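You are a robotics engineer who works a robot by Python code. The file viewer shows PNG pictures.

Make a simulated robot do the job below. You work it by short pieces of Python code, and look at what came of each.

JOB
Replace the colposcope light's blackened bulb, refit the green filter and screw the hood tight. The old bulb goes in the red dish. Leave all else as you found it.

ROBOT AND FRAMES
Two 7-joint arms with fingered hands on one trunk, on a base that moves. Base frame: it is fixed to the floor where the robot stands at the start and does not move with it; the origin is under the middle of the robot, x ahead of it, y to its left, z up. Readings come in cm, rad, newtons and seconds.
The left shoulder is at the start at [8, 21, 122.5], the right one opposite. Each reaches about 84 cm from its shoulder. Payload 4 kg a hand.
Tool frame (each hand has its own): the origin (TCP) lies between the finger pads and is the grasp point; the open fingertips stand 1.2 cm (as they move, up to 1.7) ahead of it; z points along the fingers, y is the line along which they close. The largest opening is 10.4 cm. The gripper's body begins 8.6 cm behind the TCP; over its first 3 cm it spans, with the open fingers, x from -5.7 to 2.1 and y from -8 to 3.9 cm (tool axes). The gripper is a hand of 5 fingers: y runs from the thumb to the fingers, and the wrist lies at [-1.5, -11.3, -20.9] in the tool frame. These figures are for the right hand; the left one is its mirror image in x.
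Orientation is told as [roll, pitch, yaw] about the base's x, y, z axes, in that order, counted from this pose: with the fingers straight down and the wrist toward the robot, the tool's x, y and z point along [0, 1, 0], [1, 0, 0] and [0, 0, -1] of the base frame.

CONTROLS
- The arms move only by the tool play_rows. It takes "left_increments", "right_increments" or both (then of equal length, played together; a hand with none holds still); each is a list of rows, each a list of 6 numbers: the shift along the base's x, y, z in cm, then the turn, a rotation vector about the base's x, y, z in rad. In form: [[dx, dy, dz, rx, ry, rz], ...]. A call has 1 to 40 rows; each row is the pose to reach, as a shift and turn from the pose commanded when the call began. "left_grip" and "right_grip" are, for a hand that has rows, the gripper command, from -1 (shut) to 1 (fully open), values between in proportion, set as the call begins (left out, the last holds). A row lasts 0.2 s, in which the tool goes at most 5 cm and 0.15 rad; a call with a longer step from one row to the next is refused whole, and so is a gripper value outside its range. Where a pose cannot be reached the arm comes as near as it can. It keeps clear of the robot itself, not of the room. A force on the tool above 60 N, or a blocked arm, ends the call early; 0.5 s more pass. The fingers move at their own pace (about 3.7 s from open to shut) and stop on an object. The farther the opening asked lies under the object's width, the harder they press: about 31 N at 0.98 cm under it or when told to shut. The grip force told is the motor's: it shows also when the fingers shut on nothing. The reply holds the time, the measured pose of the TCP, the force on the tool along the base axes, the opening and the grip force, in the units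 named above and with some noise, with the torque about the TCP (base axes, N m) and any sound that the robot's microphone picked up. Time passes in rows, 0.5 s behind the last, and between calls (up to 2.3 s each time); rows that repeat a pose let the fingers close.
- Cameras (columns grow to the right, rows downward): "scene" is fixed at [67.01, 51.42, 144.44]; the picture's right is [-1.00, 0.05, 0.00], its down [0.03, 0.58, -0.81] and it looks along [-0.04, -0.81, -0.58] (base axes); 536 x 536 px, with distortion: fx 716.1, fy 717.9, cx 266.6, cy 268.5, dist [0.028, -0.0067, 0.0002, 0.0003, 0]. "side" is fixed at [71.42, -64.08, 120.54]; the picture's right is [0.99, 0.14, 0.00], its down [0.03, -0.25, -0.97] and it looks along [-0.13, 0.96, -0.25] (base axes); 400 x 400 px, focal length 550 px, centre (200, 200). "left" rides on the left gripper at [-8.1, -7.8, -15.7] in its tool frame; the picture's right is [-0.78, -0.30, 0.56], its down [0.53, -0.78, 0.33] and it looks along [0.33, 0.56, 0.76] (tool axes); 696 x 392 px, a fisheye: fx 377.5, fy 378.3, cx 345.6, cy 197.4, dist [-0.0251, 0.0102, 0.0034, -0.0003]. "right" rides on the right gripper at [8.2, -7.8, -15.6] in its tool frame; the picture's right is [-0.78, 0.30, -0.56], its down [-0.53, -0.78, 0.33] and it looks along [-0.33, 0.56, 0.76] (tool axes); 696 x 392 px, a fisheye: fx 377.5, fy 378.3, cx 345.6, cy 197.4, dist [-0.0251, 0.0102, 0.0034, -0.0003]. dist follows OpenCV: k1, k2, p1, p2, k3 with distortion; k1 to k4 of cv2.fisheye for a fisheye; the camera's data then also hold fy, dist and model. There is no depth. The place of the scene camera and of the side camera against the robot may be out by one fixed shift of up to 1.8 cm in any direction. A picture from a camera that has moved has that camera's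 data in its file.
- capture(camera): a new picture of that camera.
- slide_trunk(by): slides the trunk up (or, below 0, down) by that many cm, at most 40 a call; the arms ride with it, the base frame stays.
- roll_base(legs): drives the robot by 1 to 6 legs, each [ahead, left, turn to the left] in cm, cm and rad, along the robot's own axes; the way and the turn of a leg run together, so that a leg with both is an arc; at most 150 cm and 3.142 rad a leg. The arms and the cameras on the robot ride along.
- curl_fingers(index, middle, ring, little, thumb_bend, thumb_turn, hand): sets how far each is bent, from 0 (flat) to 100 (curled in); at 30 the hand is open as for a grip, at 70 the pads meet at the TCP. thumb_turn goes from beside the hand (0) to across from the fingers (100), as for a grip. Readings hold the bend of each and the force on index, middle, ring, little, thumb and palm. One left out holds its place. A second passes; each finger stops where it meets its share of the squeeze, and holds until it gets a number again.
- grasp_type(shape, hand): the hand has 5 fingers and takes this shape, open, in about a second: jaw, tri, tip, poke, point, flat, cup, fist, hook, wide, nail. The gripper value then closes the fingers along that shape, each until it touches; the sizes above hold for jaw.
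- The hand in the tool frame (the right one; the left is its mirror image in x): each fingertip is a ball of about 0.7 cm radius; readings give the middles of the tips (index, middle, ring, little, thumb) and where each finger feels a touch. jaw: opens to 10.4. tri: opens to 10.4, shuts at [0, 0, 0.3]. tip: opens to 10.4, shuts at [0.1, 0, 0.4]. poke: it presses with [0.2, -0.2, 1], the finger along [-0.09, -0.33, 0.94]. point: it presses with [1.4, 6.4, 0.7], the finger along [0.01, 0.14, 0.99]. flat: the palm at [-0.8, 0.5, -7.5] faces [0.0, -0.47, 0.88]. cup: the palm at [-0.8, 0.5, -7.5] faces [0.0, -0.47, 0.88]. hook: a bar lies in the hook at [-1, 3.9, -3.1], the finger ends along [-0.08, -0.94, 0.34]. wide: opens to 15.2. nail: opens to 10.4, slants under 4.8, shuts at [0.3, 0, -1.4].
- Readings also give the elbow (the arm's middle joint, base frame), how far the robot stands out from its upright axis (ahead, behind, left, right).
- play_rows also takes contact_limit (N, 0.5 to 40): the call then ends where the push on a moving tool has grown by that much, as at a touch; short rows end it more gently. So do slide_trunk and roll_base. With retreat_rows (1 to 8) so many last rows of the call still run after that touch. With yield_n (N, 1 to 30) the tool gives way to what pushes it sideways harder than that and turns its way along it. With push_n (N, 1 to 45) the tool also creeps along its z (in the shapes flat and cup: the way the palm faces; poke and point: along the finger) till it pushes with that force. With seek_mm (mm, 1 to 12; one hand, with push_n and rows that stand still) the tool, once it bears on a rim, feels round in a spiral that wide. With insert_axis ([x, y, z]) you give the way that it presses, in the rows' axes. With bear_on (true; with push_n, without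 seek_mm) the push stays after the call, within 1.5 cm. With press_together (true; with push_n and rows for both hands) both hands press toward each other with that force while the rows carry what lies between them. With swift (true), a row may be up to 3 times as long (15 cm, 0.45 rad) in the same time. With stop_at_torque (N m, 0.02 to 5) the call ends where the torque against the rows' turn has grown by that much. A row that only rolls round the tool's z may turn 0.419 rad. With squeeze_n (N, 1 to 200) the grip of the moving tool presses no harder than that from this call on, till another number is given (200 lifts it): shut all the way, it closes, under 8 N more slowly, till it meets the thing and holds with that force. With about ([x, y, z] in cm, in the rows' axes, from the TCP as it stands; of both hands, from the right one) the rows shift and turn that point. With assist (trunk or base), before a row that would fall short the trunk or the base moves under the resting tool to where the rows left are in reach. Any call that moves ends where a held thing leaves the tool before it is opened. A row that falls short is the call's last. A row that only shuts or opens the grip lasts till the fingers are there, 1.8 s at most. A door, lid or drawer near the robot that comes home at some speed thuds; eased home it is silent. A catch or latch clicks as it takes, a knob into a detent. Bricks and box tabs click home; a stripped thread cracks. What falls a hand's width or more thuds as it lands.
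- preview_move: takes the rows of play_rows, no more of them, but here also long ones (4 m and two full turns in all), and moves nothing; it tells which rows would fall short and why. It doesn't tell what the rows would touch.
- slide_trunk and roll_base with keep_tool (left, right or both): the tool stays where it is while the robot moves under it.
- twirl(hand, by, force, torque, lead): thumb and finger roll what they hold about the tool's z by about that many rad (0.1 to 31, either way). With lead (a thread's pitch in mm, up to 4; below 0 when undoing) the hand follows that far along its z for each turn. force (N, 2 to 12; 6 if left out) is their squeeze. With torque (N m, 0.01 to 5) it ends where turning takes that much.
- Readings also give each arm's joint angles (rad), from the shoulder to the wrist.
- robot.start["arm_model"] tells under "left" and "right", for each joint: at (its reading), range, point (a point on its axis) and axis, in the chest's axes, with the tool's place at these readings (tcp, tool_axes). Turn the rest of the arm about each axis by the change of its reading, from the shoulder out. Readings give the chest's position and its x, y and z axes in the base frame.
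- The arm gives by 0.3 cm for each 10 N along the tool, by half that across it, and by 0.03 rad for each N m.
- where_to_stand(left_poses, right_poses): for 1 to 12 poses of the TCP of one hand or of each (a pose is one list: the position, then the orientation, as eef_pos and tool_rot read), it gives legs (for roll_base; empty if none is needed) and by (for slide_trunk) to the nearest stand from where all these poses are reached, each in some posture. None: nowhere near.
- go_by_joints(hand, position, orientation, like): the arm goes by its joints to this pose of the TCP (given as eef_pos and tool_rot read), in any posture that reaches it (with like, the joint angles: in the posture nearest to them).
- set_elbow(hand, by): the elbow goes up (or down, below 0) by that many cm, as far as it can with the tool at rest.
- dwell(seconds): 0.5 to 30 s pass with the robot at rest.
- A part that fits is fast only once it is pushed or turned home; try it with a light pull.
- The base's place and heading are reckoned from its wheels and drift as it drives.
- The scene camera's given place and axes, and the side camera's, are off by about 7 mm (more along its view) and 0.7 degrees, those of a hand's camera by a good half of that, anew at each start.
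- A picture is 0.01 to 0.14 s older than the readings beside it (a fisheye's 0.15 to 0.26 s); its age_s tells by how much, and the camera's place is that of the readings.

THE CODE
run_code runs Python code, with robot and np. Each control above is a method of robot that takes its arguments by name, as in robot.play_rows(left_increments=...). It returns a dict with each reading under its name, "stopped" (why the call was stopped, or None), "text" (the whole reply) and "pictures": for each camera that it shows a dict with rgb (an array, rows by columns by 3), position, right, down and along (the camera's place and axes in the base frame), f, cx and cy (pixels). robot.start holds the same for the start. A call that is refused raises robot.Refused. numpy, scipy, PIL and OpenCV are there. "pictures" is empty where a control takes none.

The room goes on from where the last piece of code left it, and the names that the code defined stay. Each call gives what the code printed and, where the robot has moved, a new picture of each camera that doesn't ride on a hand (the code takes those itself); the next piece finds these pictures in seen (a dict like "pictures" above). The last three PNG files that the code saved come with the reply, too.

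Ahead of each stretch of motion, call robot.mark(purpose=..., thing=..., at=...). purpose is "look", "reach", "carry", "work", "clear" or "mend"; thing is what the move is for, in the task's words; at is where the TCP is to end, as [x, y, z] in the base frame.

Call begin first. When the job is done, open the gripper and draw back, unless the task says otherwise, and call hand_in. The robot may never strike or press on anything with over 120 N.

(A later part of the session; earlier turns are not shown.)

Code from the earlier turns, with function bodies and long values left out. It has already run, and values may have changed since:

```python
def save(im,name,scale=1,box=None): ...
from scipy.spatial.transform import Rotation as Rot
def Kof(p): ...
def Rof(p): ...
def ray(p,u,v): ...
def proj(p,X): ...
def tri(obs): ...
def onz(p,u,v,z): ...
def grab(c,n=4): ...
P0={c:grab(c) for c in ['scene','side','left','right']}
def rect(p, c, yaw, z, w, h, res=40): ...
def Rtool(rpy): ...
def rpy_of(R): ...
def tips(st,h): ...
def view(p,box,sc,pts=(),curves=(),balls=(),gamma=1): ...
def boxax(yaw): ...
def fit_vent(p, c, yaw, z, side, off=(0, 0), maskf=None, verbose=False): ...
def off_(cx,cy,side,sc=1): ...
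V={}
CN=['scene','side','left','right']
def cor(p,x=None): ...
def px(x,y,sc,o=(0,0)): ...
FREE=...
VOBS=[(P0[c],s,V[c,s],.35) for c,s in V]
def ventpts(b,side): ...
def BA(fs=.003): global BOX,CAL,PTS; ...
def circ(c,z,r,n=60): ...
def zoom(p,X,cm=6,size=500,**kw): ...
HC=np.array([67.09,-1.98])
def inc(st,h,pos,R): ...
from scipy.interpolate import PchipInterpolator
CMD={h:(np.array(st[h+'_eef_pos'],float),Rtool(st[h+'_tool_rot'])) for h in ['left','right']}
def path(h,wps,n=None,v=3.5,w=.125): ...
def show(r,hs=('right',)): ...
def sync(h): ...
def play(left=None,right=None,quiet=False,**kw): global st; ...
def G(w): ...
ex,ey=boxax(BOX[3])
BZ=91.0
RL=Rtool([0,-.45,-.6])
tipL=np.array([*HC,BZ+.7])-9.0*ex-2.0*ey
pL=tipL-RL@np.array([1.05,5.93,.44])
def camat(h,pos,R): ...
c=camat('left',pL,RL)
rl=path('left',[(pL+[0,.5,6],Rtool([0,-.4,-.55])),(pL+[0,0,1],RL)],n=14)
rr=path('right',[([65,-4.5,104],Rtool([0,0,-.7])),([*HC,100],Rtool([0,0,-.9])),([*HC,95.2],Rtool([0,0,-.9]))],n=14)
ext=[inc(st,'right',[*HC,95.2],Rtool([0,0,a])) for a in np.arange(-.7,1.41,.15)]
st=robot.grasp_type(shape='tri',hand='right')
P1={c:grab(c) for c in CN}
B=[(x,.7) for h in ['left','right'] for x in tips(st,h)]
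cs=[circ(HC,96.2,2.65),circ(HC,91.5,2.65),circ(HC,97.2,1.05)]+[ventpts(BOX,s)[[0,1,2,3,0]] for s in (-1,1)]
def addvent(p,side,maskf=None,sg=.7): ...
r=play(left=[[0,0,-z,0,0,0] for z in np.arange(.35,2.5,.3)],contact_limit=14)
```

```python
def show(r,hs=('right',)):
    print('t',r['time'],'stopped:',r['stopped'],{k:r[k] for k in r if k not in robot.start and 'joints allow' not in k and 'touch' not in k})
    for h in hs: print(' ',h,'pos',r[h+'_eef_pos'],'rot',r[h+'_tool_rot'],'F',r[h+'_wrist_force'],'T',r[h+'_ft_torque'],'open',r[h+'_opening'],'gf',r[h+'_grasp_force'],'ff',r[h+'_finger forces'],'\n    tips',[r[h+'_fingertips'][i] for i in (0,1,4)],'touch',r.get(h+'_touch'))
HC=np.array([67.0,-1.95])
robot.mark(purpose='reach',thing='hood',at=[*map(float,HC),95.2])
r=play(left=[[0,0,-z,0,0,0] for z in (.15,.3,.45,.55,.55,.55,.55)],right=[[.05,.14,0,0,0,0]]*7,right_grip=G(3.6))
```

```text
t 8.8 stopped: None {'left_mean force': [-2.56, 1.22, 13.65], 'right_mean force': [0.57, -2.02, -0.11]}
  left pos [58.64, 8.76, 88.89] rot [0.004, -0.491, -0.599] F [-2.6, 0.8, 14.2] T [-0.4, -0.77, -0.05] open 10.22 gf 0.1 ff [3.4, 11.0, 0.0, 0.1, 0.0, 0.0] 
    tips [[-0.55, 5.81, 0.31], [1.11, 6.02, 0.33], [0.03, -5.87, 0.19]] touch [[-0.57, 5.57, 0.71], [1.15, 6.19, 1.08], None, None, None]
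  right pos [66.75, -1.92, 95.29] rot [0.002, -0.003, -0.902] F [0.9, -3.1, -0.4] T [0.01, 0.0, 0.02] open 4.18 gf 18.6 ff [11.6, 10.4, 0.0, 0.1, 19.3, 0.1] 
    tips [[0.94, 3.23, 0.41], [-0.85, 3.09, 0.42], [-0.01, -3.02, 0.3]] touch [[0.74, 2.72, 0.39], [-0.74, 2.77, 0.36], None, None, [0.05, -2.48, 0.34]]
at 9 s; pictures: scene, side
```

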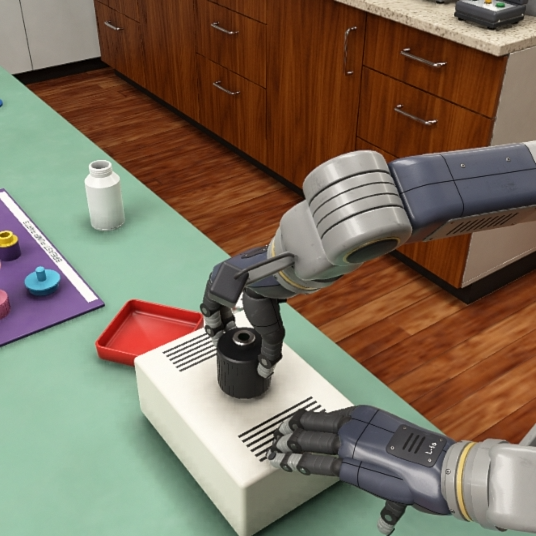

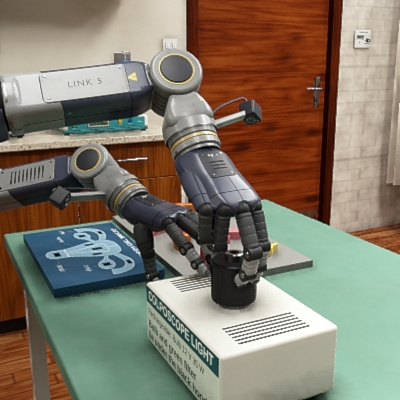

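```python
robot.mark(purpose='work',thing='hood (unscrew)',at=[*map(float,HC),95.3])
rows=[[0,0,0,0,0,a] for a in (0,.01,.04,.09,.16,.25,.35,.45)]
r=play(right=rows,right_grip=G(2.6),stop_at_torque=1.2); show(r,['left'])
def boxcheck():
    p=grab('side',2); q=grab('scene',2)
    a=fit_vent(cor(p),BOX[:2],BOX[3],BOX[2],1); print('box vent shift in side cam px',(a-V['side',1]).mean(0))
    return p,q
p,q=boxcheck()
cs=[circ(HC,96.2,2.65),circ(HC,91.5,2.65),circ(HC,97.2,1.05)]+[ventpts(BOX,s)[[0,1,2,3,0]] for s in (-1,1)]
save(view(cor(grab('right',2)),(100,80,500,392),2.5,curves=cs),'r.png')
```

```text
t 10.9 stopped: None {}
  right pos [66.88, -1.98, 95.42] rot [0.0, -0.001, -0.457] F [1.2, -2.4, 0.1] T [-0.05, -0.08, -0.04] open 3.93 gf 30.9 ff [16.1, 16.9, 0.1, 0.0, 29.7, 0.0] 
    tips [[0.94, 3.1, 0.46], [-0.85, 3.02, 0.33], [-0.16, -2.87, 0.33]] touch [[0.77, 2.73, 0.42], [-0.79, 2.57, 0.42], None, None, [-0.11, -2.51, 0.29]]
t 10.9 stopped: None {}
  left pos [58.75, 8.63, 88.98] rot [0.002, -0.495, -0.599] F [0.3, -0.7, 16.1] T [-0.42, -0.66, -0.04] open 10.17 gf 0.1 ff [9.5, 6.3, 0.0, 0.1, 0.0, 0.0] 
    tips [[-0.6, 5.55, 0.44], [1.15, 5.79, 0.38], [0.02, -5.94, 0.23]] touch [[-0.66, 5.26, 0.82], [1.11, 5.87, 1.1], None, None, None]
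box vent shift in side cam px [-0.042 -0.005]
at 11 s; pictures: scene, side, r.png
```

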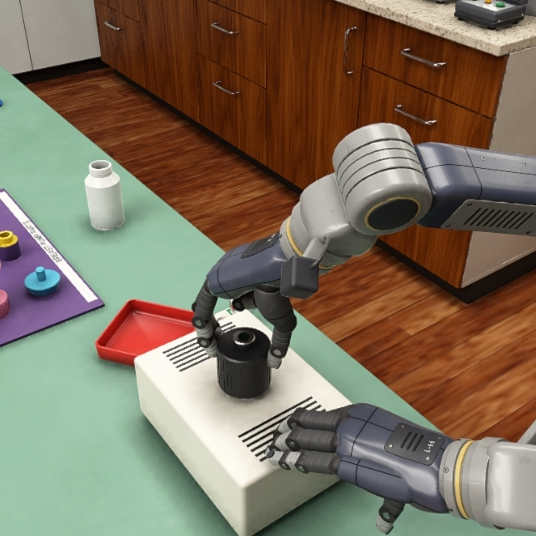

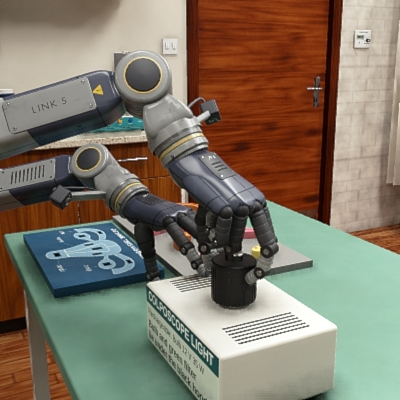

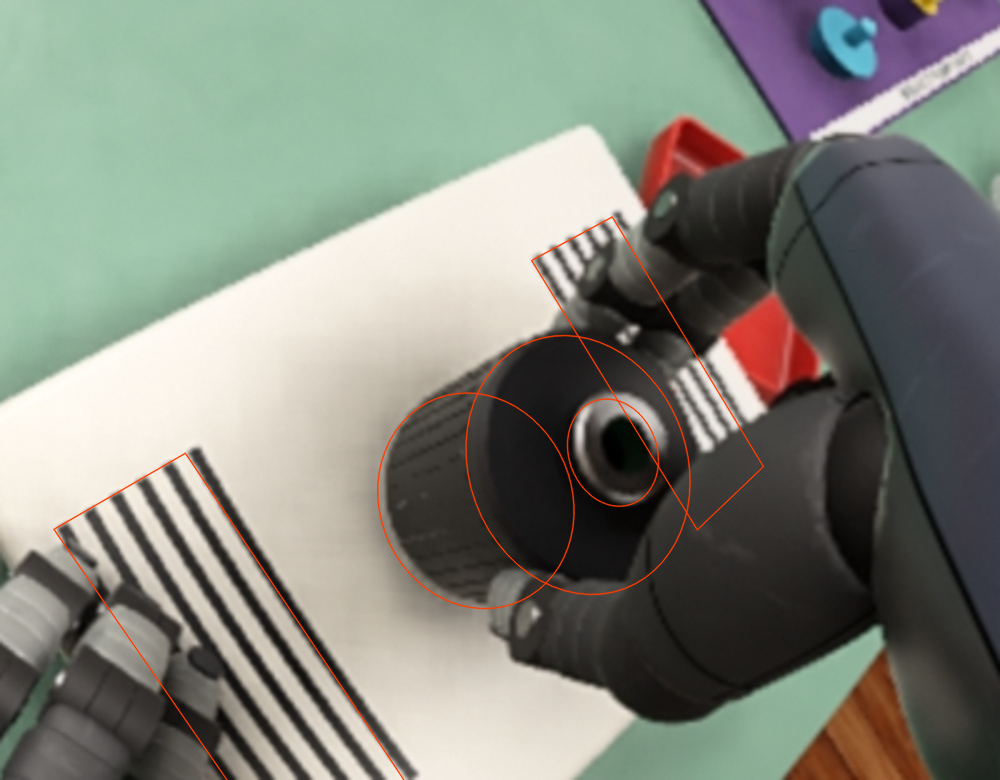

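```python
def turnrows(a,dz=0,n=None,w=.3,dxy=(0,0)):
    n=n or int(np.ceil(abs(a)/w*1.2))+1; t=np.arange(1,n+1)/n; e=.6*t+.4*(3*t*t-2*t**3)
    return [[dxy[0]*k,dxy[1]*k,dz*k,0,0,a*k] for k in e]
rows=turnrows(1.8,0.15,w=.145,dxy=(0,-.05))
print(robot.preview_move(right_increments=rows)['text'])
r=play(right=rows,stop_at_torque=.8)
PA=grab('right',2); PL=grab('left',2)
save(view(cor(PA),(0,0,696,392),1.8,curves=cs),'r.png'); save(view(cor(PL),(260,0,560,200),4,curves=cs),'l.png')
```

```text
every row is in reach
right fingertips at the last pose, as now bent (base frame): [[66.7, 1.3, 95.0], [68.5, 0.8, 95.0], [69.3, -2.9, 101.9], [70.4, -3.4, 102.4], [66.5, -4.8, 95.1]]
t 14.7 stopped: None {}
  right pos [67.17, -2.13, 95.37] rot [-0.01, -0.002, 1.347] F [7.2, -1.7, -0.4] T [-0.03, -0.04, -0.05] open 3.89 gf 30.9 ff [15.8, 15.3, 0.0, 0.1, 31.0, 0.0] 
    tips [[0.94, 3.1, 0.46], [-0.85, 3.02, 0.33], [0.04, -3.02, 0.27]] touch [[0.79, 2.67, 0.48], [-0.8, 2.5, 0.4], None, None, [-0.05, -2.58, 0.33]]
at 15 s; pictures: scene, side, r.png, l.png
```

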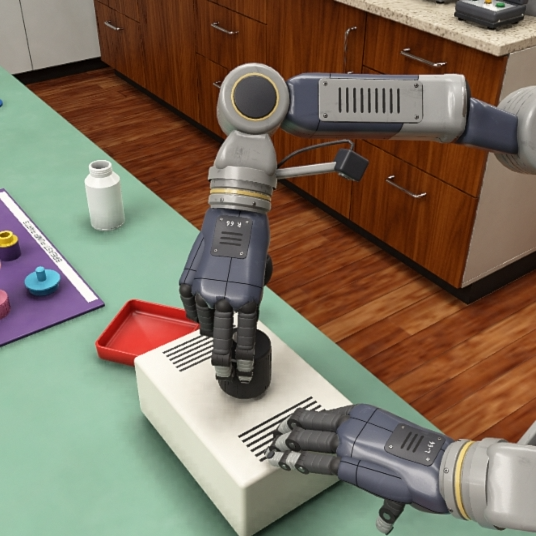

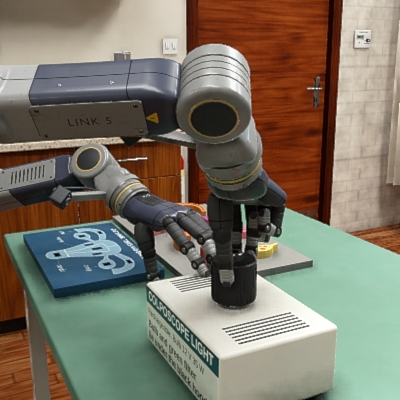

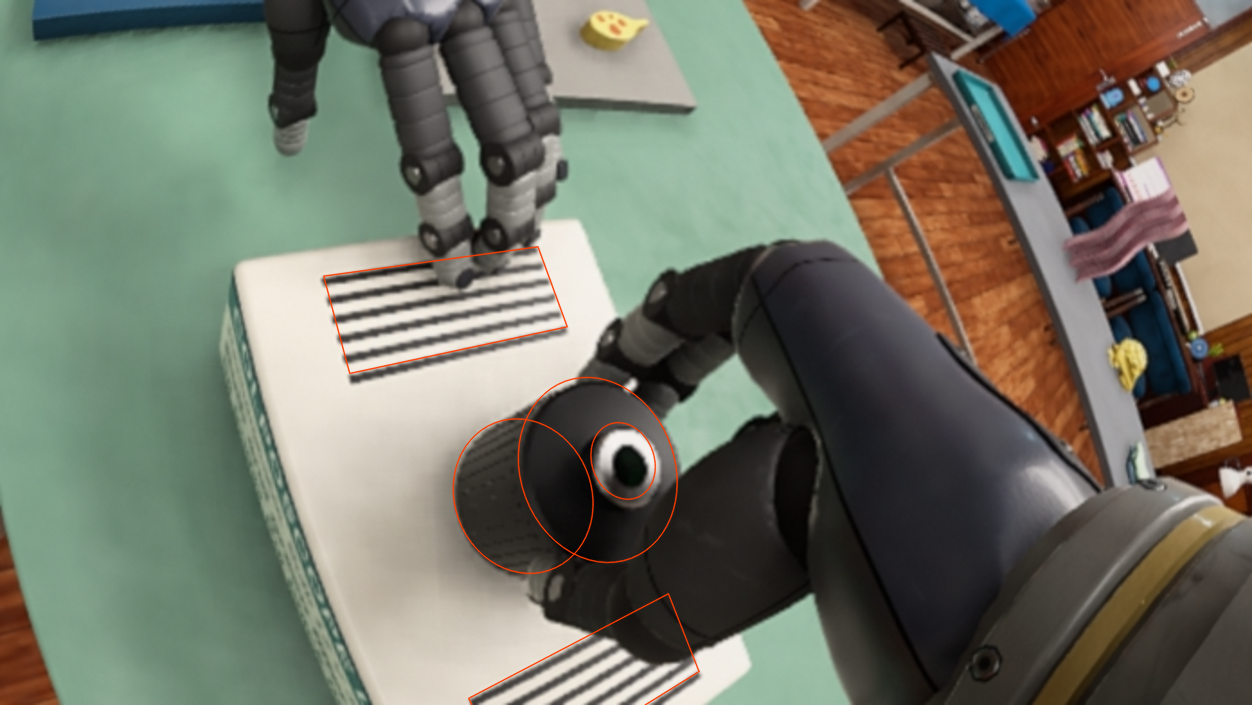

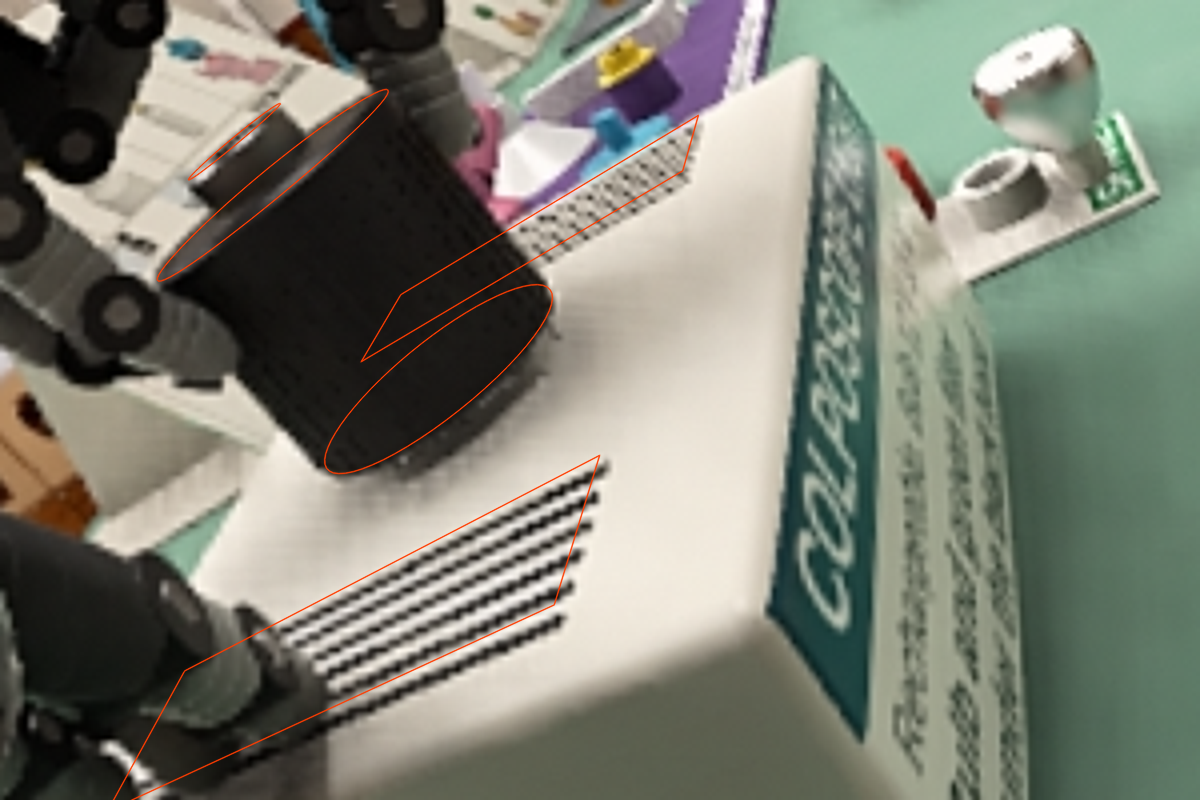

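```python
Z=[0,0,0,0,0,0]
def grip(w,h='right',**kw):
    return play(**{h:[Z],h+'_grip':G(w)},**kw)
grip(6.6)
r=play(right=turnrows(-2.25,-.2,w=.38))
grip(3.4)
r=play(right=turnrows(2.25,0.3,w=.3,dxy=(.08,-.05)),stop_at_torque=.8)
PA=grab('right',2); PL=grab('left',2);p,q=boxcheck()
save(np.hstack([zoom(cor(x),[*HC,94],5,600,curves=cs[:3],gamma=.7) for x in (p,PL)]),'l.png')
```

```text
t 17.6 stopped: None {'left_mean force': [-0.22, -0.29, 15.16], 'right_mean force': [0.26, -0.32, -0.09]}
  right pos [67.18, -2.14, 95.42] rot [-0.012, -0.005, 1.348] F [0.5, 0.0, 0.3] T [-0.01, 0.0, -0.01] open 6.65 gf 0.0 ff [0.1, 0.1, 0.1, 0.0, 0.0, 0.1] 
    tips [[0.79, 4.0, 0.32], [-0.88, 3.96, 0.38], [0.01, -4.21, 0.34]] touch None
t 20.6 stopped: None {}
  right pos [67.01, -1.89, 95.25] rot [0.003, 0.0, -0.901] F [-0.4, 0.6, 0.4] T [0.01, 0.01, 0.04] open 6.65 gf 0.1 ff [0.0, 0.0, 0.0, 0.0, 0.0, 0.0] 
    tips [[0.79, 4.0, 0.32], [-0.83, 3.98, 0.33], [0.01, -4.21, 0.34]] touch None
t 21.9 stopped: None {'left_mean force': [-0.27, -0.52, 15.47], 'right_mean force': [0.77, -1.03, -0.02]}
  right pos [67.01, -1.94, 95.23] rot [0.003, 0.001, -0.901] F [1.6, -1.8, 0.0] T [0.02, 0.01, -0.02] open 4.1 gf 28.3 ff [15.0, 16.4, 0.1, 0.0, 29.3, 0.1] 
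    tips [[1.01, 3.1, 0.34], [-0.92, 3.13, 0.37], [0.11, -2.85, 0.25]] touch [[0.78, 2.8, 0.42], [-0.63, 2.78, 0.4], None, None, [-0.04, -2.46, 0.26]]
t 24.4 stopped: None {}
  right pos [66.99, -2.0, 95.28] rot [0.003, 0.004, 1.349] F [0.6, -0.9, -4.3] T [0.01, -0.01, -0.01] open 4.07 gf 22.2 ff [9.6, 9.9, 0.1, 0.0, 19.8, 0.1] 
    tips [[0.9, 3.01, 0.38], [-0.92, 3.01, 0.4], [-0.03, -3.1, 0.3]] touch [[0.73, 2.62, 0.36], [-0.72, 2.56, 0.38], None, None, [0.02, -2.63, 0.31]]
box vent shift in side cam px [-0.123  0.013]
at 24 s; pictures: scene, side, l.png
```

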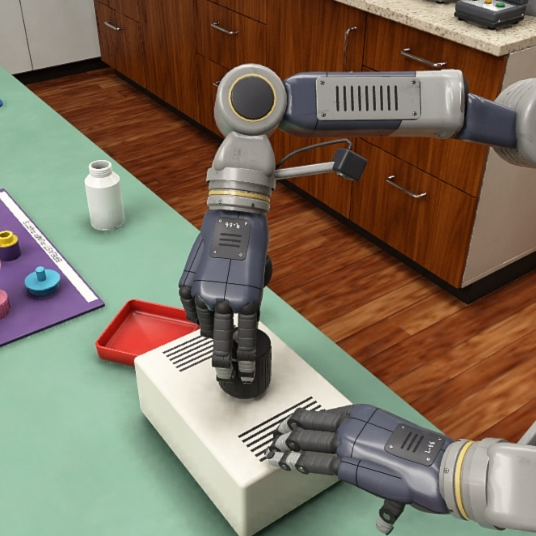

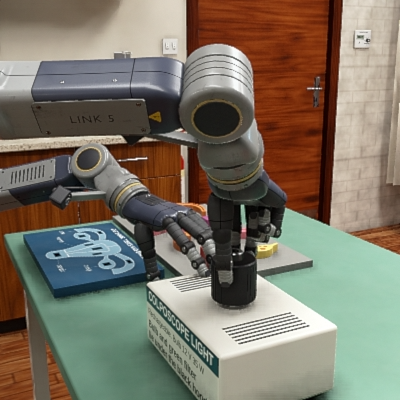

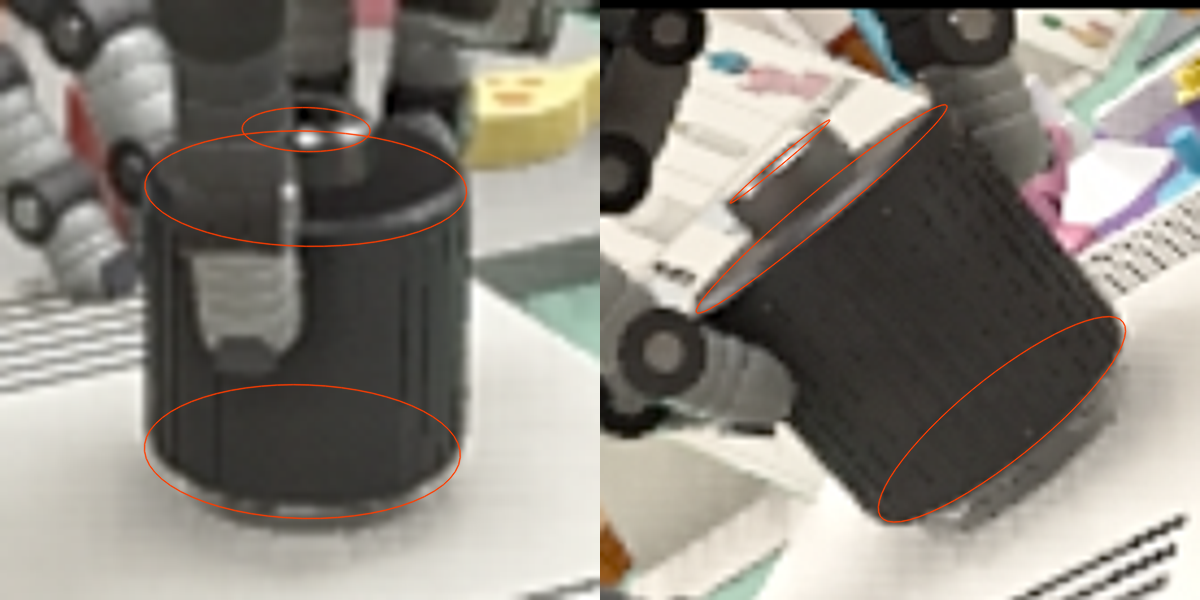

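```python
nst=2
for k in range(3):
    grip(6.6,quiet=True)
    r=play(right=turnrows(-2.25,-.27,w=.38,dxy=(-.04,.02)),quiet=True)
    if r['stopped']: show(r);break
    grip(3.4)
    r=play(right=turnrows(2.25,0.35,w=.3,dxy=(.04,-.02)),stop_at_torque=.8); nst+=1
    if r['stopped'] or r['right_wrist_force'][2]>-2.6: break
print(nst)
PA=grab('right',2); PL=grab('left',2);p,q=boxcheck()
save(np.hstack([zoom(cor(x),[*HC,94],5,600,curves=cs[:3],gamma=.7) for x in (p,PL)]),'l.png')
```

```text
t 30.3 stopped: None {'left_mean force': [-0.41, -0.41, 15.61], 'right_mean force': [0.55, -0.52, 0.03]}
  right pos [66.93, -2.03, 95.25] rot [0.001, -0.003, -0.9] F [2.3, -0.8, 0.5] T [0.01, 0.0, 0.01] open 3.96 gf 26.1 ff [15.7, 15.1, 0.0, 0.0, 29.4, 0.0] 
    tips [[0.96, 2.91, 0.35], [-0.96, 3.01, 0.39], [-0.01, -3.08, 0.38]] touch [[0.8, 2.63, 0.39], [-0.83, 2.63, 0.41], None, None, [-0.02, -2.61, 0.33]]
t 32.8 stopped: None {}
  right pos [67.01, -1.98, 95.37] rot [0.0, 0.001, 1.349] F [0.0, -0.7, -6.5] T [0.01, -0.01, -0.02] open 4.08 gf 22.4 ff [11.0, 11.6, 0.0, 0.0, 21.8, 0.0] 
    tips [[0.91, 2.78, 0.39], [-0.91, 2.87, 0.46], [-0.07, -3.13, 0.25]] touch [[0.77, 2.36, 0.42], [-0.82, 2.54, 0.41], None, None, [-0.11, -2.79, 0.25]]
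t 38.7 stopped: None {'left_mean force': [-0.84, -0.09, 15.22], 'right_mean force': [0.81, -1.46, 0.0]}
  right pos [66.95, -1.97, 95.2] rot [0.004, -0.002, -0.901] F [0.6, -2.5, -0.9] T [-0.01, -0.01, -0.03] open 4.02 gf 26.3 ff [15.9, 16.5, 0.1, 0.1, 29.4, 0.0] 
    tips [[0.86, 3.14, 0.47], [-0.8, 2.97, 0.4], [0.05, -3.02, 0.26]] touch [[0.82, 2.75, 0.31], [-0.77, 2.61, 0.43], None, None, [0.11, -2.55, 0.31]]
t 41.2 stopped: None {}
  right pos [67.26, -2.0, 95.39] rot [0.0, -0.001, 1.353] F [3.1, 0.3, -6.1] T [0.02, 0.01, 0.0] open 4.1 gf 21.6 ff [10.5, 9.7, 0.1, 0.0, 19.9, 0.0] 
    tips [[0.87, 2.9, 0.37], [-0.98, 2.89, 0.37], [0.01, -3.16, 0.28]] touch [[0.84, 2.54, 0.47], [-0.88, 2.51, 0.38], None, None, [-0.05, -2.62, 0.26]]
t 46.8 stopped: None {'left_mean force': [-0.69, -0.2, 15.39], 'right_mean force': [0.37, -1.04, 0.17]}
  right pos [66.93, -2.01, 95.31] rot [-0.001, -0.008, -0.897] F [0.8, -1.8, 0.6] T [0.01, 0.02, 0.03] open 4.14 gf 27.5 ff [15.3, 15.9, 0.1, 0.1, 29.1, 0.0] 
    tips [[0.99, 3.06, 0.35], [-0.92, 2.99, 0.42], [0.02, -2.88, 0.31]] touch [[0.79, 2.78, 0.37], [-0.85, 2.54, 0.4], None, None, [0.06, -2.46, 0.32]]
t 49.2 stopped: None {}
  right pos [67.13, -2.07, 95.48] rot [-0.001, -0.003, 1.353] F [2.9, -1.8, -6.9] T [-0.04, 0.01, -0.02] open 4.09 gf 22.1 ff [10.0, 11.0, 0.0, 0.0, 22.3, 0.0] 
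    tips [[0.91, 3.0, 0.34], [-0.88, 2.83, 0.4], [-0.07, -3.18, 0.28]] touch [[0.7, 2.54, 0.4], [-0.88, 2.45, 0.37], None, None, [0.08, -2.5, 0.22]]
5
box vent shift in side cam px [-0.133  0.015]
at 49 s; pictures: scene, side, l.png
```

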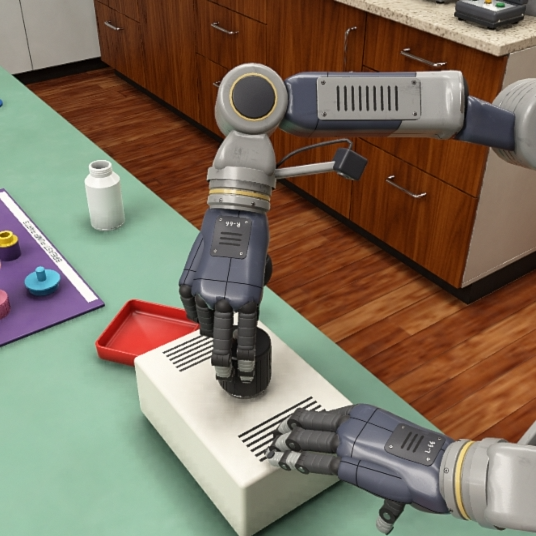

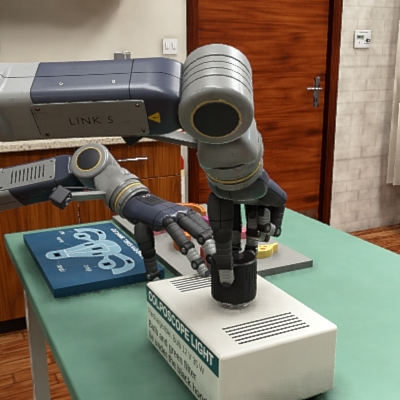

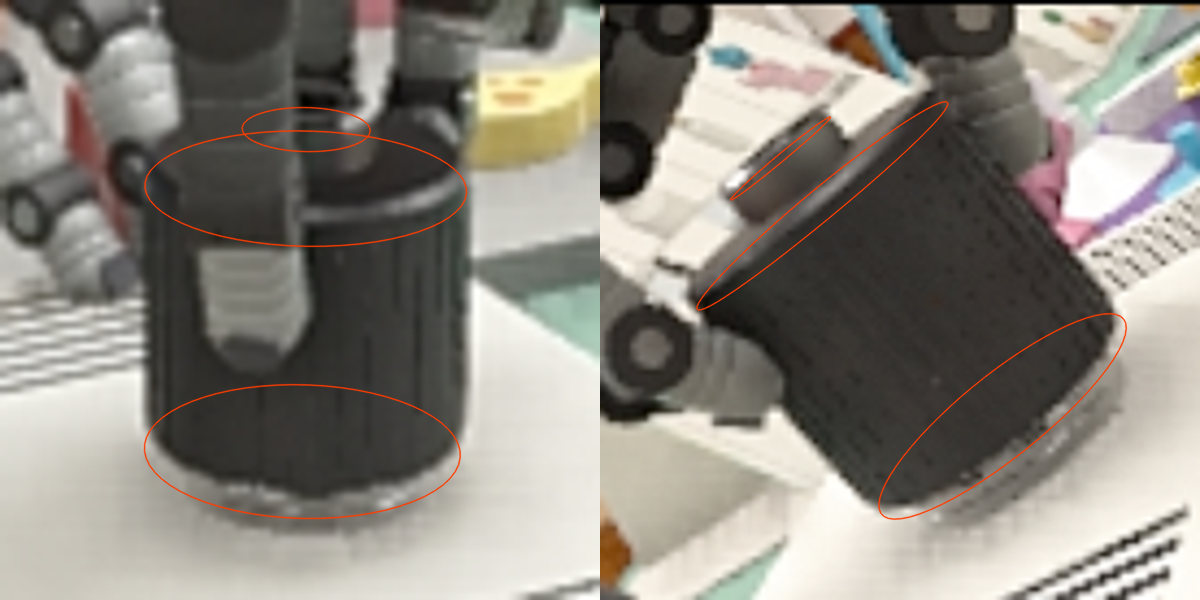

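```python
for k in range(3):
    grip(6.6,quiet=True)
    r=play(right=turnrows(-2.25,-.28,w=.38,dxy=(-.04,.02)),quiet=True)
    if r['stopped']: show(r);break
    grip(3.4); zg=st['right_eef_pos'][2]; cg=CMD['right'][0].copy()
    r=play(right=turnrows(2.25,0.35,w=.3,dxy=(.05,-.03)),stop_at_torque=.8); nst+=1
    if r['stopped'] or r['right_wrist_force'][2]>-2.8: break
print(nst,cg,CMD['right'][0])
PA=grab('right',2); PL=grab('left',2);p,q=boxcheck()
save(np.hstack([zoom(cor(x),[*HC,94],5,600,curves=cs[:3],gamma=.7) for x in (p,PL)]),'l.png')
```

```text
t 54.6 stopped: None {'left_mean force': [-0.25, -0.12, 15.4], 'right_mean force': [0.38, -0.81, 0.45]}
  right pos [67.0, -1.98, 95.39] rot [0.004, -0.003, -0.9] F [0.4, -1.9, 1.2] T [-0.04, -0.01, -0.01] open 4.0 gf 24.7 ff [15.0, 14.6, 0.1, 0.1, 28.7, 0.0] 
    tips [[0.84, 3.04, 0.41], [-1.0, 2.95, 0.38], [0.02, -2.97, 0.34]] touch [[0.86, 2.62, 0.39], [-0.78, 2.62, 0.38], None, None, [-0.03, -2.61, 0.32]]
t 57.0 stopped: None {}
  right pos [67.24, -2.15, 95.58] rot [0.001, -0.004, 1.353] F [2.2, 1.3, -5.8] T [0.05, 0.01, -0.06] open 4.05 gf 20.6 ff [11.6, 12.1, 0.0, 0.1, 21.2, 0.0] 
    tips [[0.9, 2.85, 0.46], [-0.74, 3.0, 0.35], [0.01, -3.03, 0.31]] touch [[0.82, 2.42, 0.46], [-0.76, 2.58, 0.43], None, None, [0.04, -2.68, 0.22]]
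t 62.9 stopped: None {'left_mean force': [-0.58, -0.05, 15.36], 'right_mean force': [0.69, -0.95, -0.05]}
  right pos [67.0, -2.04, 95.45] rot [0.001, -0.005, -0.9] F [0.6, -1.5, 0.0] T [0.01, 0.0, 0.01] open 4.04 gf 26.5 ff [14.5, 14.7, 0.0, 0.1, 28.4, 0.0] 
    tips [[0.98, 2.91, 0.45], [-0.94, 2.98, 0.36], [0.0, -2.92, 0.32]] touch [[0.89, 2.61, 0.44], [-0.72, 2.75, 0.4], None, None, [-0.09, -2.65, 0.21]]
t 65.5 stopped: None {}
  right pos [67.08, -2.13, 95.52] rot [-0.004, -0.004, 1.354] F [3.3, -0.4, -3.5] T [0.02, -0.03, -0.05] open 4.04 gf 21.1 ff [10.4, 11.4, 0.0, 0.0, 20.7, 0.0] 
    tips [[0.82, 3.12, 0.37], [-0.94, 2.98, 0.36], [0.02, -3.13, 0.29]] touch [[0.76, 2.57, 0.32], [-0.77, 2.61, 0.39], None, None, [-0.03, -2.76, 0.37]]
t 71.4 stopped: None {'left_mean force': [0.15, -0.34, 15.29], 'right_mean force': [0.07, -0.65, 0.01]}
  right pos [66.88, -2.03, 95.54] rot [0.0, -0.003, -0.902] F [-0.7, -3.0, 0.3] T [0.03, 0.02, -0.02] open 3.96 gf 24.5 ff [14.7, 15.6, 0.1, 0.1, 28.8, 0.0] 
    tips [[0.89, 3.01, 0.33], [-0.93, 2.95, 0.4], [0.03, -3.0, 0.26]] touch [[0.96, 2.57, 0.41], [-0.77, 2.57, 0.38], None, None, [0.03, -2.68, 0.31]]
t 73.8 stopped: None {}
  right pos [67.12, -2.06, 95.67] rot [0.0, 0.002, 1.351] F [1.2, -0.2, -4.8] T [0.03, -0.03, 0.0] open 4.12 gf 22.6 ff [11.0, 11.9, 0.0, 0.1, 22.0, 0.0] 
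    tips [[0.79, 3.04, 0.39], [-0.93, 2.91, 0.4], [0.03, -3.1, 0.28]] touch [[0.82, 2.63, 0.35], [-0.81, 2.55, 0.44], None, None, [0.05, -2.74, 0.32]]
8 [67.2  -1.94 95.55] [67.25 -1.97 95.9 ]
box vent shift in side cam px [-0.119  0.013]
at 74 s; pictures: scene, side, l.png
```

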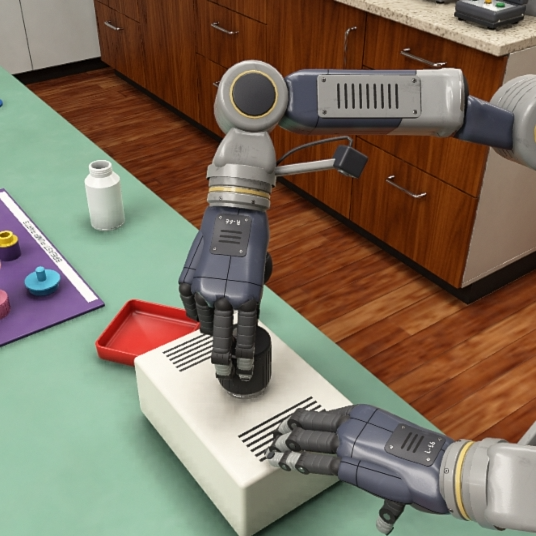

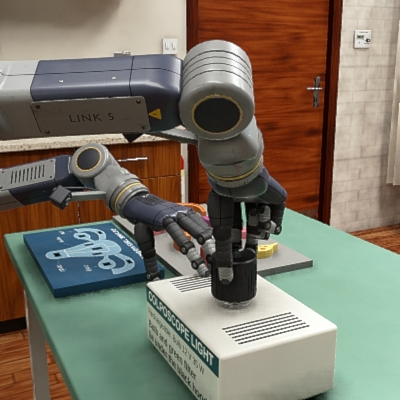

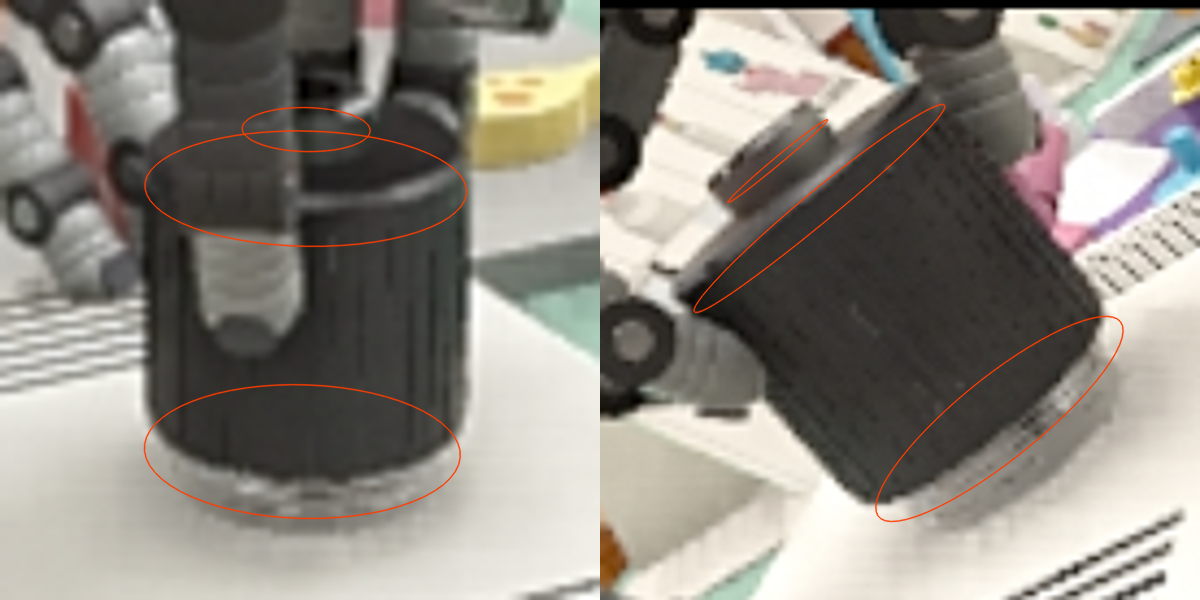

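```python
for k in range(2):
    grip(6.6,quiet=True)
    r=play(right=turnrows(-2.25,-.3,w=.38,dxy=(-.05,.02)),quiet=True)
    if r['stopped']: show(r);break
    grip(3.4); zg=st['right_eef_pos'][2]; cg=CMD['right'][0].copy()
    r=play(right=turnrows(2.25,0.4,w=.3,dxy=(.05,-.02)),stop_at_torque=.8); nst+=1
    if r['stopped'] or r['right_wrist_force'][2]>-3: break
print(nst,cg,CMD['right'][0])
PA=grab('right',2); PL=grab('left',2);p,q=boxcheck()
save(np.hstack([zoom(cor(x),[*HC,94],5,600,curves=cs[:3],gamma=.7) for x in (p,PL)]),'l.png')
```

```text
t 79.4 stopped: None {'left_mean force': [-0.85, -0.11, 15.27], 'right_mean force': [0.62, -0.69, 0.01]}
  right pos [67.02, -1.98, 95.71] rot [0.001, -0.002, -0.899] F [0.9, -1.8, -0.7] T [-0.01, -0.02, 0.03] open 3.95 gf 24.9 ff [14.7, 15.2, 0.1, 0.1, 29.2, 0.0] 
    tips [[0.83, 3.02, 0.33], [-0.84, 2.92, 0.37], [0.09, -3.02, 0.24]] touch [[0.76, 2.71, 0.39], [-0.79, 2.5, 0.43], None, None, [-0.05, -2.57, 0.26]]
t 81.9 stopped: None {}
  right pos [67.05, -2.05, 96.04] rot [-0.002, -0.001, 1.351] F [1.0, -0.5, -0.9] T [0.03, -0.02, 0.01] open 4.14 gf 23.0 ff [11.4, 11.1, 0.1, 0.1, 22.4, 0.0] 
    tips [[0.83, 3.02, 0.33], [-0.86, 2.82, 0.39], [0.12, -3.14, 0.33]] touch [[0.79, 2.61, 0.39], [-0.72, 2.34, 0.39], None, None, [0.09, -2.75, 0.27]]
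9 [67.2  -1.95 95.6 ] [67.25 -1.97 96.  ]
box vent shift in side cam px [-0.111  0.013]
at 82 s; pictures: scene, side, l.png
```

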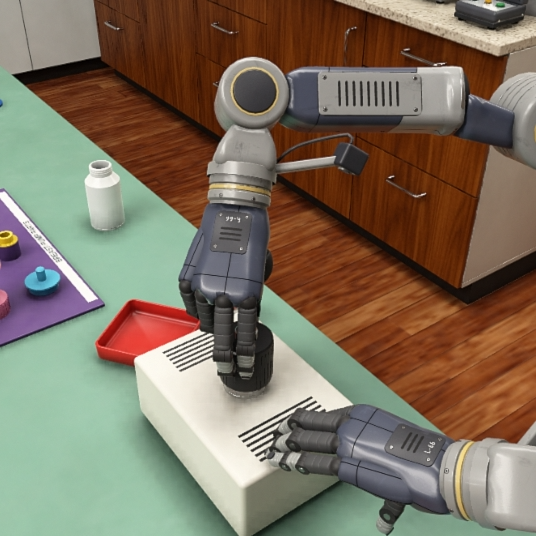

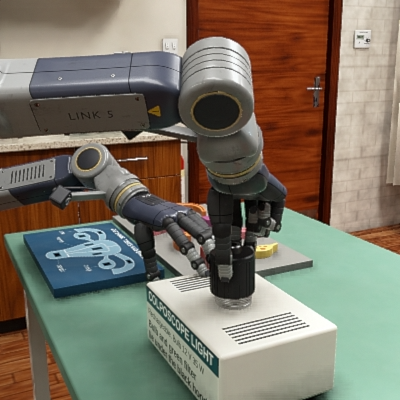

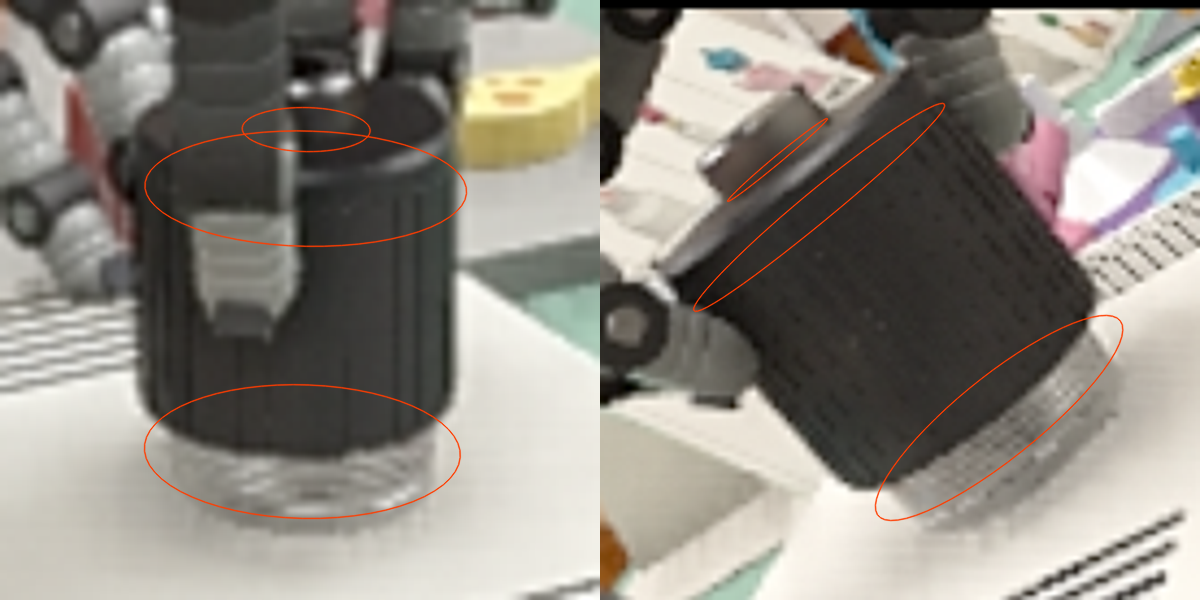

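```python
robot.mark(purpose='carry',thing='hood',at=[*map(float,HC),102.0])
rows=[[.12,0,z,0,0,0] for z in (.3,.8,1.5,2.3,3.1,4,5,5.8)]
t=robot.preview_move(right_increments=rows)['text'];print(t)
if t.startswith('every'):
    r=play(right=rows,contact_limit=8)
P2={c:grab(c) for c in CN}; st2=st
ims=[zoom(cor(P2[c]),[*HC,94],5,600,gamma=.85) for c in CN]
save(np.vstack([np.hstack(ims[:2]),np.hstack(ims[2:])]),'a.png')
for uv in [(0,463),(300,455),(590,430)]: X=onz(cor(P0['right']),uv[0]/1.6,uv[1]/1.6,82.5); print(X,(X-BOX[:3])@ex,(X-BOX[:3])@ey)
```

```text
every row is in reach
right fingertips at the last pose, as now bent (base frame): [[66.9, 1.1, 101.5], [68.5, 0.5, 101.5], [69.5, -3.0, 108.3], [70.7, -3.4, 108.9], [66.3, -5.1, 101.5]]
t 84.9 stopped: None {}
  right pos [67.26, -2.05, 101.94] rot [0.0, -0.001, 1.349] F [-0.5, 0.3, -1.0] T [0.04, 0.01, 0.02] open 4.14 gf 22.3 ff [11.4, 10.9, 0.0, 0.0, 22.1, 0.0] 
    tips [[0.83, 3.02, 0.33], [-0.95, 2.8, 0.42], [0.0, -3.22, 0.2]] touch [[0.81, 2.51, 0.4], [-0.71, 2.38, 0.35], None, None, [0.04, -2.66, 0.36]]
[42.298  0.796 82.5  ] -15.973828472309958 19.054490983196146
[ 54.96  -18.028  82.5  ] 6.7117559035399275 18.943379712386132
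[ 69.743 -40.543  82.5  ] 33.64587539161086 19.112744452665808
at 85 s; pictures: scene, side, a.png
```

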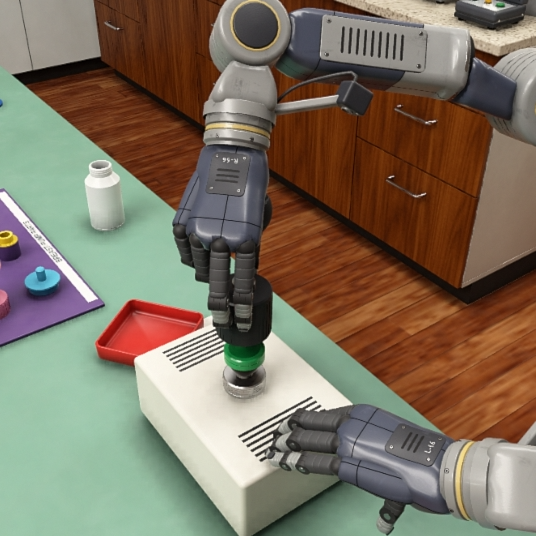

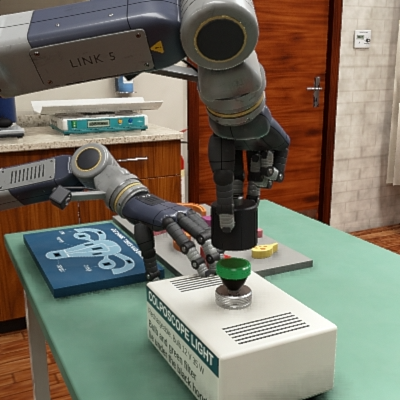

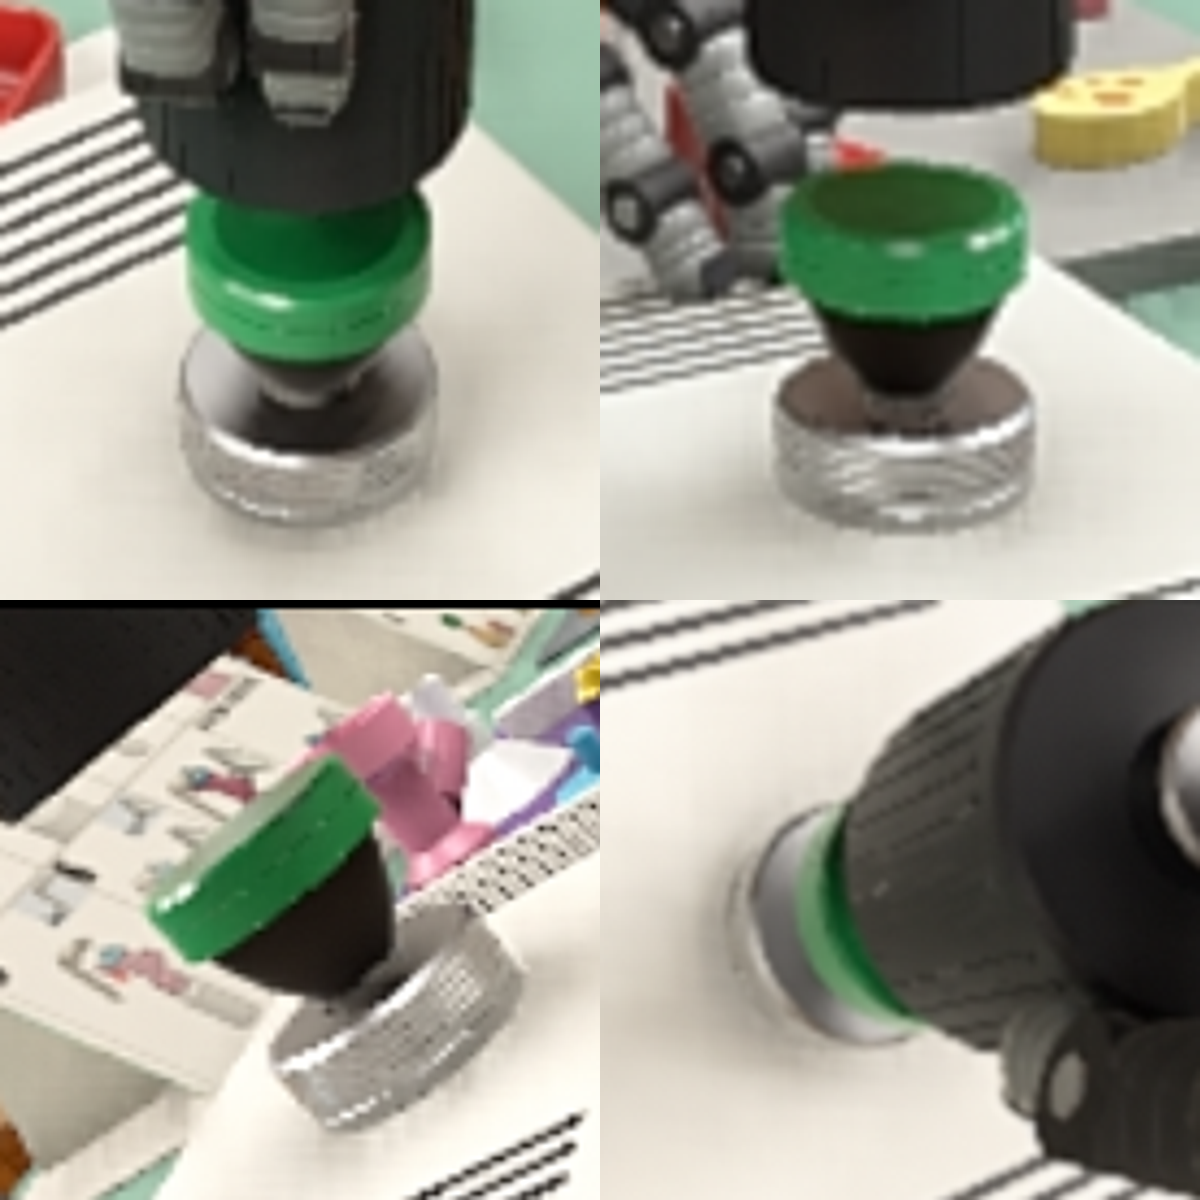

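```python
ex,ey=boxax(BOX[3]); C0=np.array([*HC,0])
HP=(C0+3.5*ex+13.0*ey)[:2]; print(HP)
robot.mark(purpose='carry',thing='hood',at=[*map(float,HP),86.2])
mid=HC*.45+HP*.55
rows=path('right',[([*mid,101],Rtool([0,0,.5])),([*HP,95],Rtool([0,0,-.3])),([*HP,87.3],Rtool([0,0,-.6]))],w=.14)
t=robot.preview_move(right_increments=rows)['text'];print(len(rows),t)
if t.startswith('every'):
    r=play(right=rows)
    if not r['stopped']:
        r=play(right=[[0,0,-z,0,0,0] for z in np.arange(.25,2.01,.2)],contact_limit=3)
P3={c:grab(c) for c in CN}; st3=st
save(view(cor(P3['right']),(0,0,696,392),1.8),'r.png');save(view(cor(P3['left']),(0,0,696,392),1.8),'l.png')
```

```text
[ 58.146 -12.092]
20 every row is in reach
right fingertips at the last pose, as now bent (base frame): [[60.9, -13.1, 87.0], [59.7, -14.5, 87.0], [56.2, -14.0, 93.8], [55.4, -14.9, 94.4], [55.3, -10.3, 87.0]]
t 89.5 stopped: None {}
  right pos [57.8, -12.13, 87.17] rot [0.003, -0.003, -0.601] F [-0.7, 0.7, -1.0] T [-0.03, 0.0, -0.02] open 4.08 gf 21.1 ff [11.2, 10.6, 0.0, 0.0, 21.7, 0.0] 
    tips [[0.83, 3.02, 0.33], [-0.92, 2.84, 0.55], [0.0, -3.22, 0.2]] touch [[0.8, 2.61, 0.42], [-0.7, 2.36, 0.52], None, None, [-0.09, -2.66, 0.44]]
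t 91.7 stopped: None {}
  right pos [57.96, -12.23, 85.65] rot [0.004, -0.005, -0.598] F [-0.2, -0.2, 0.4] T [0.01, -0.01, 0.02] open 4.08 gf 21.1 ff [11.5, 9.8, 0.1, 0.1, 20.9, 0.0] 
    tips [[0.85, 2.88, 0.4], [-0.92, 2.77, 0.33], [0.0, -3.22, 0.2]] touch [[0.79, 2.5, 0.45], [-0.68, 2.47, 0.37], None, None, [0.02, -2.83, 0.35]]
at 92 s; pictures: scene, side, r.png, l.png
```

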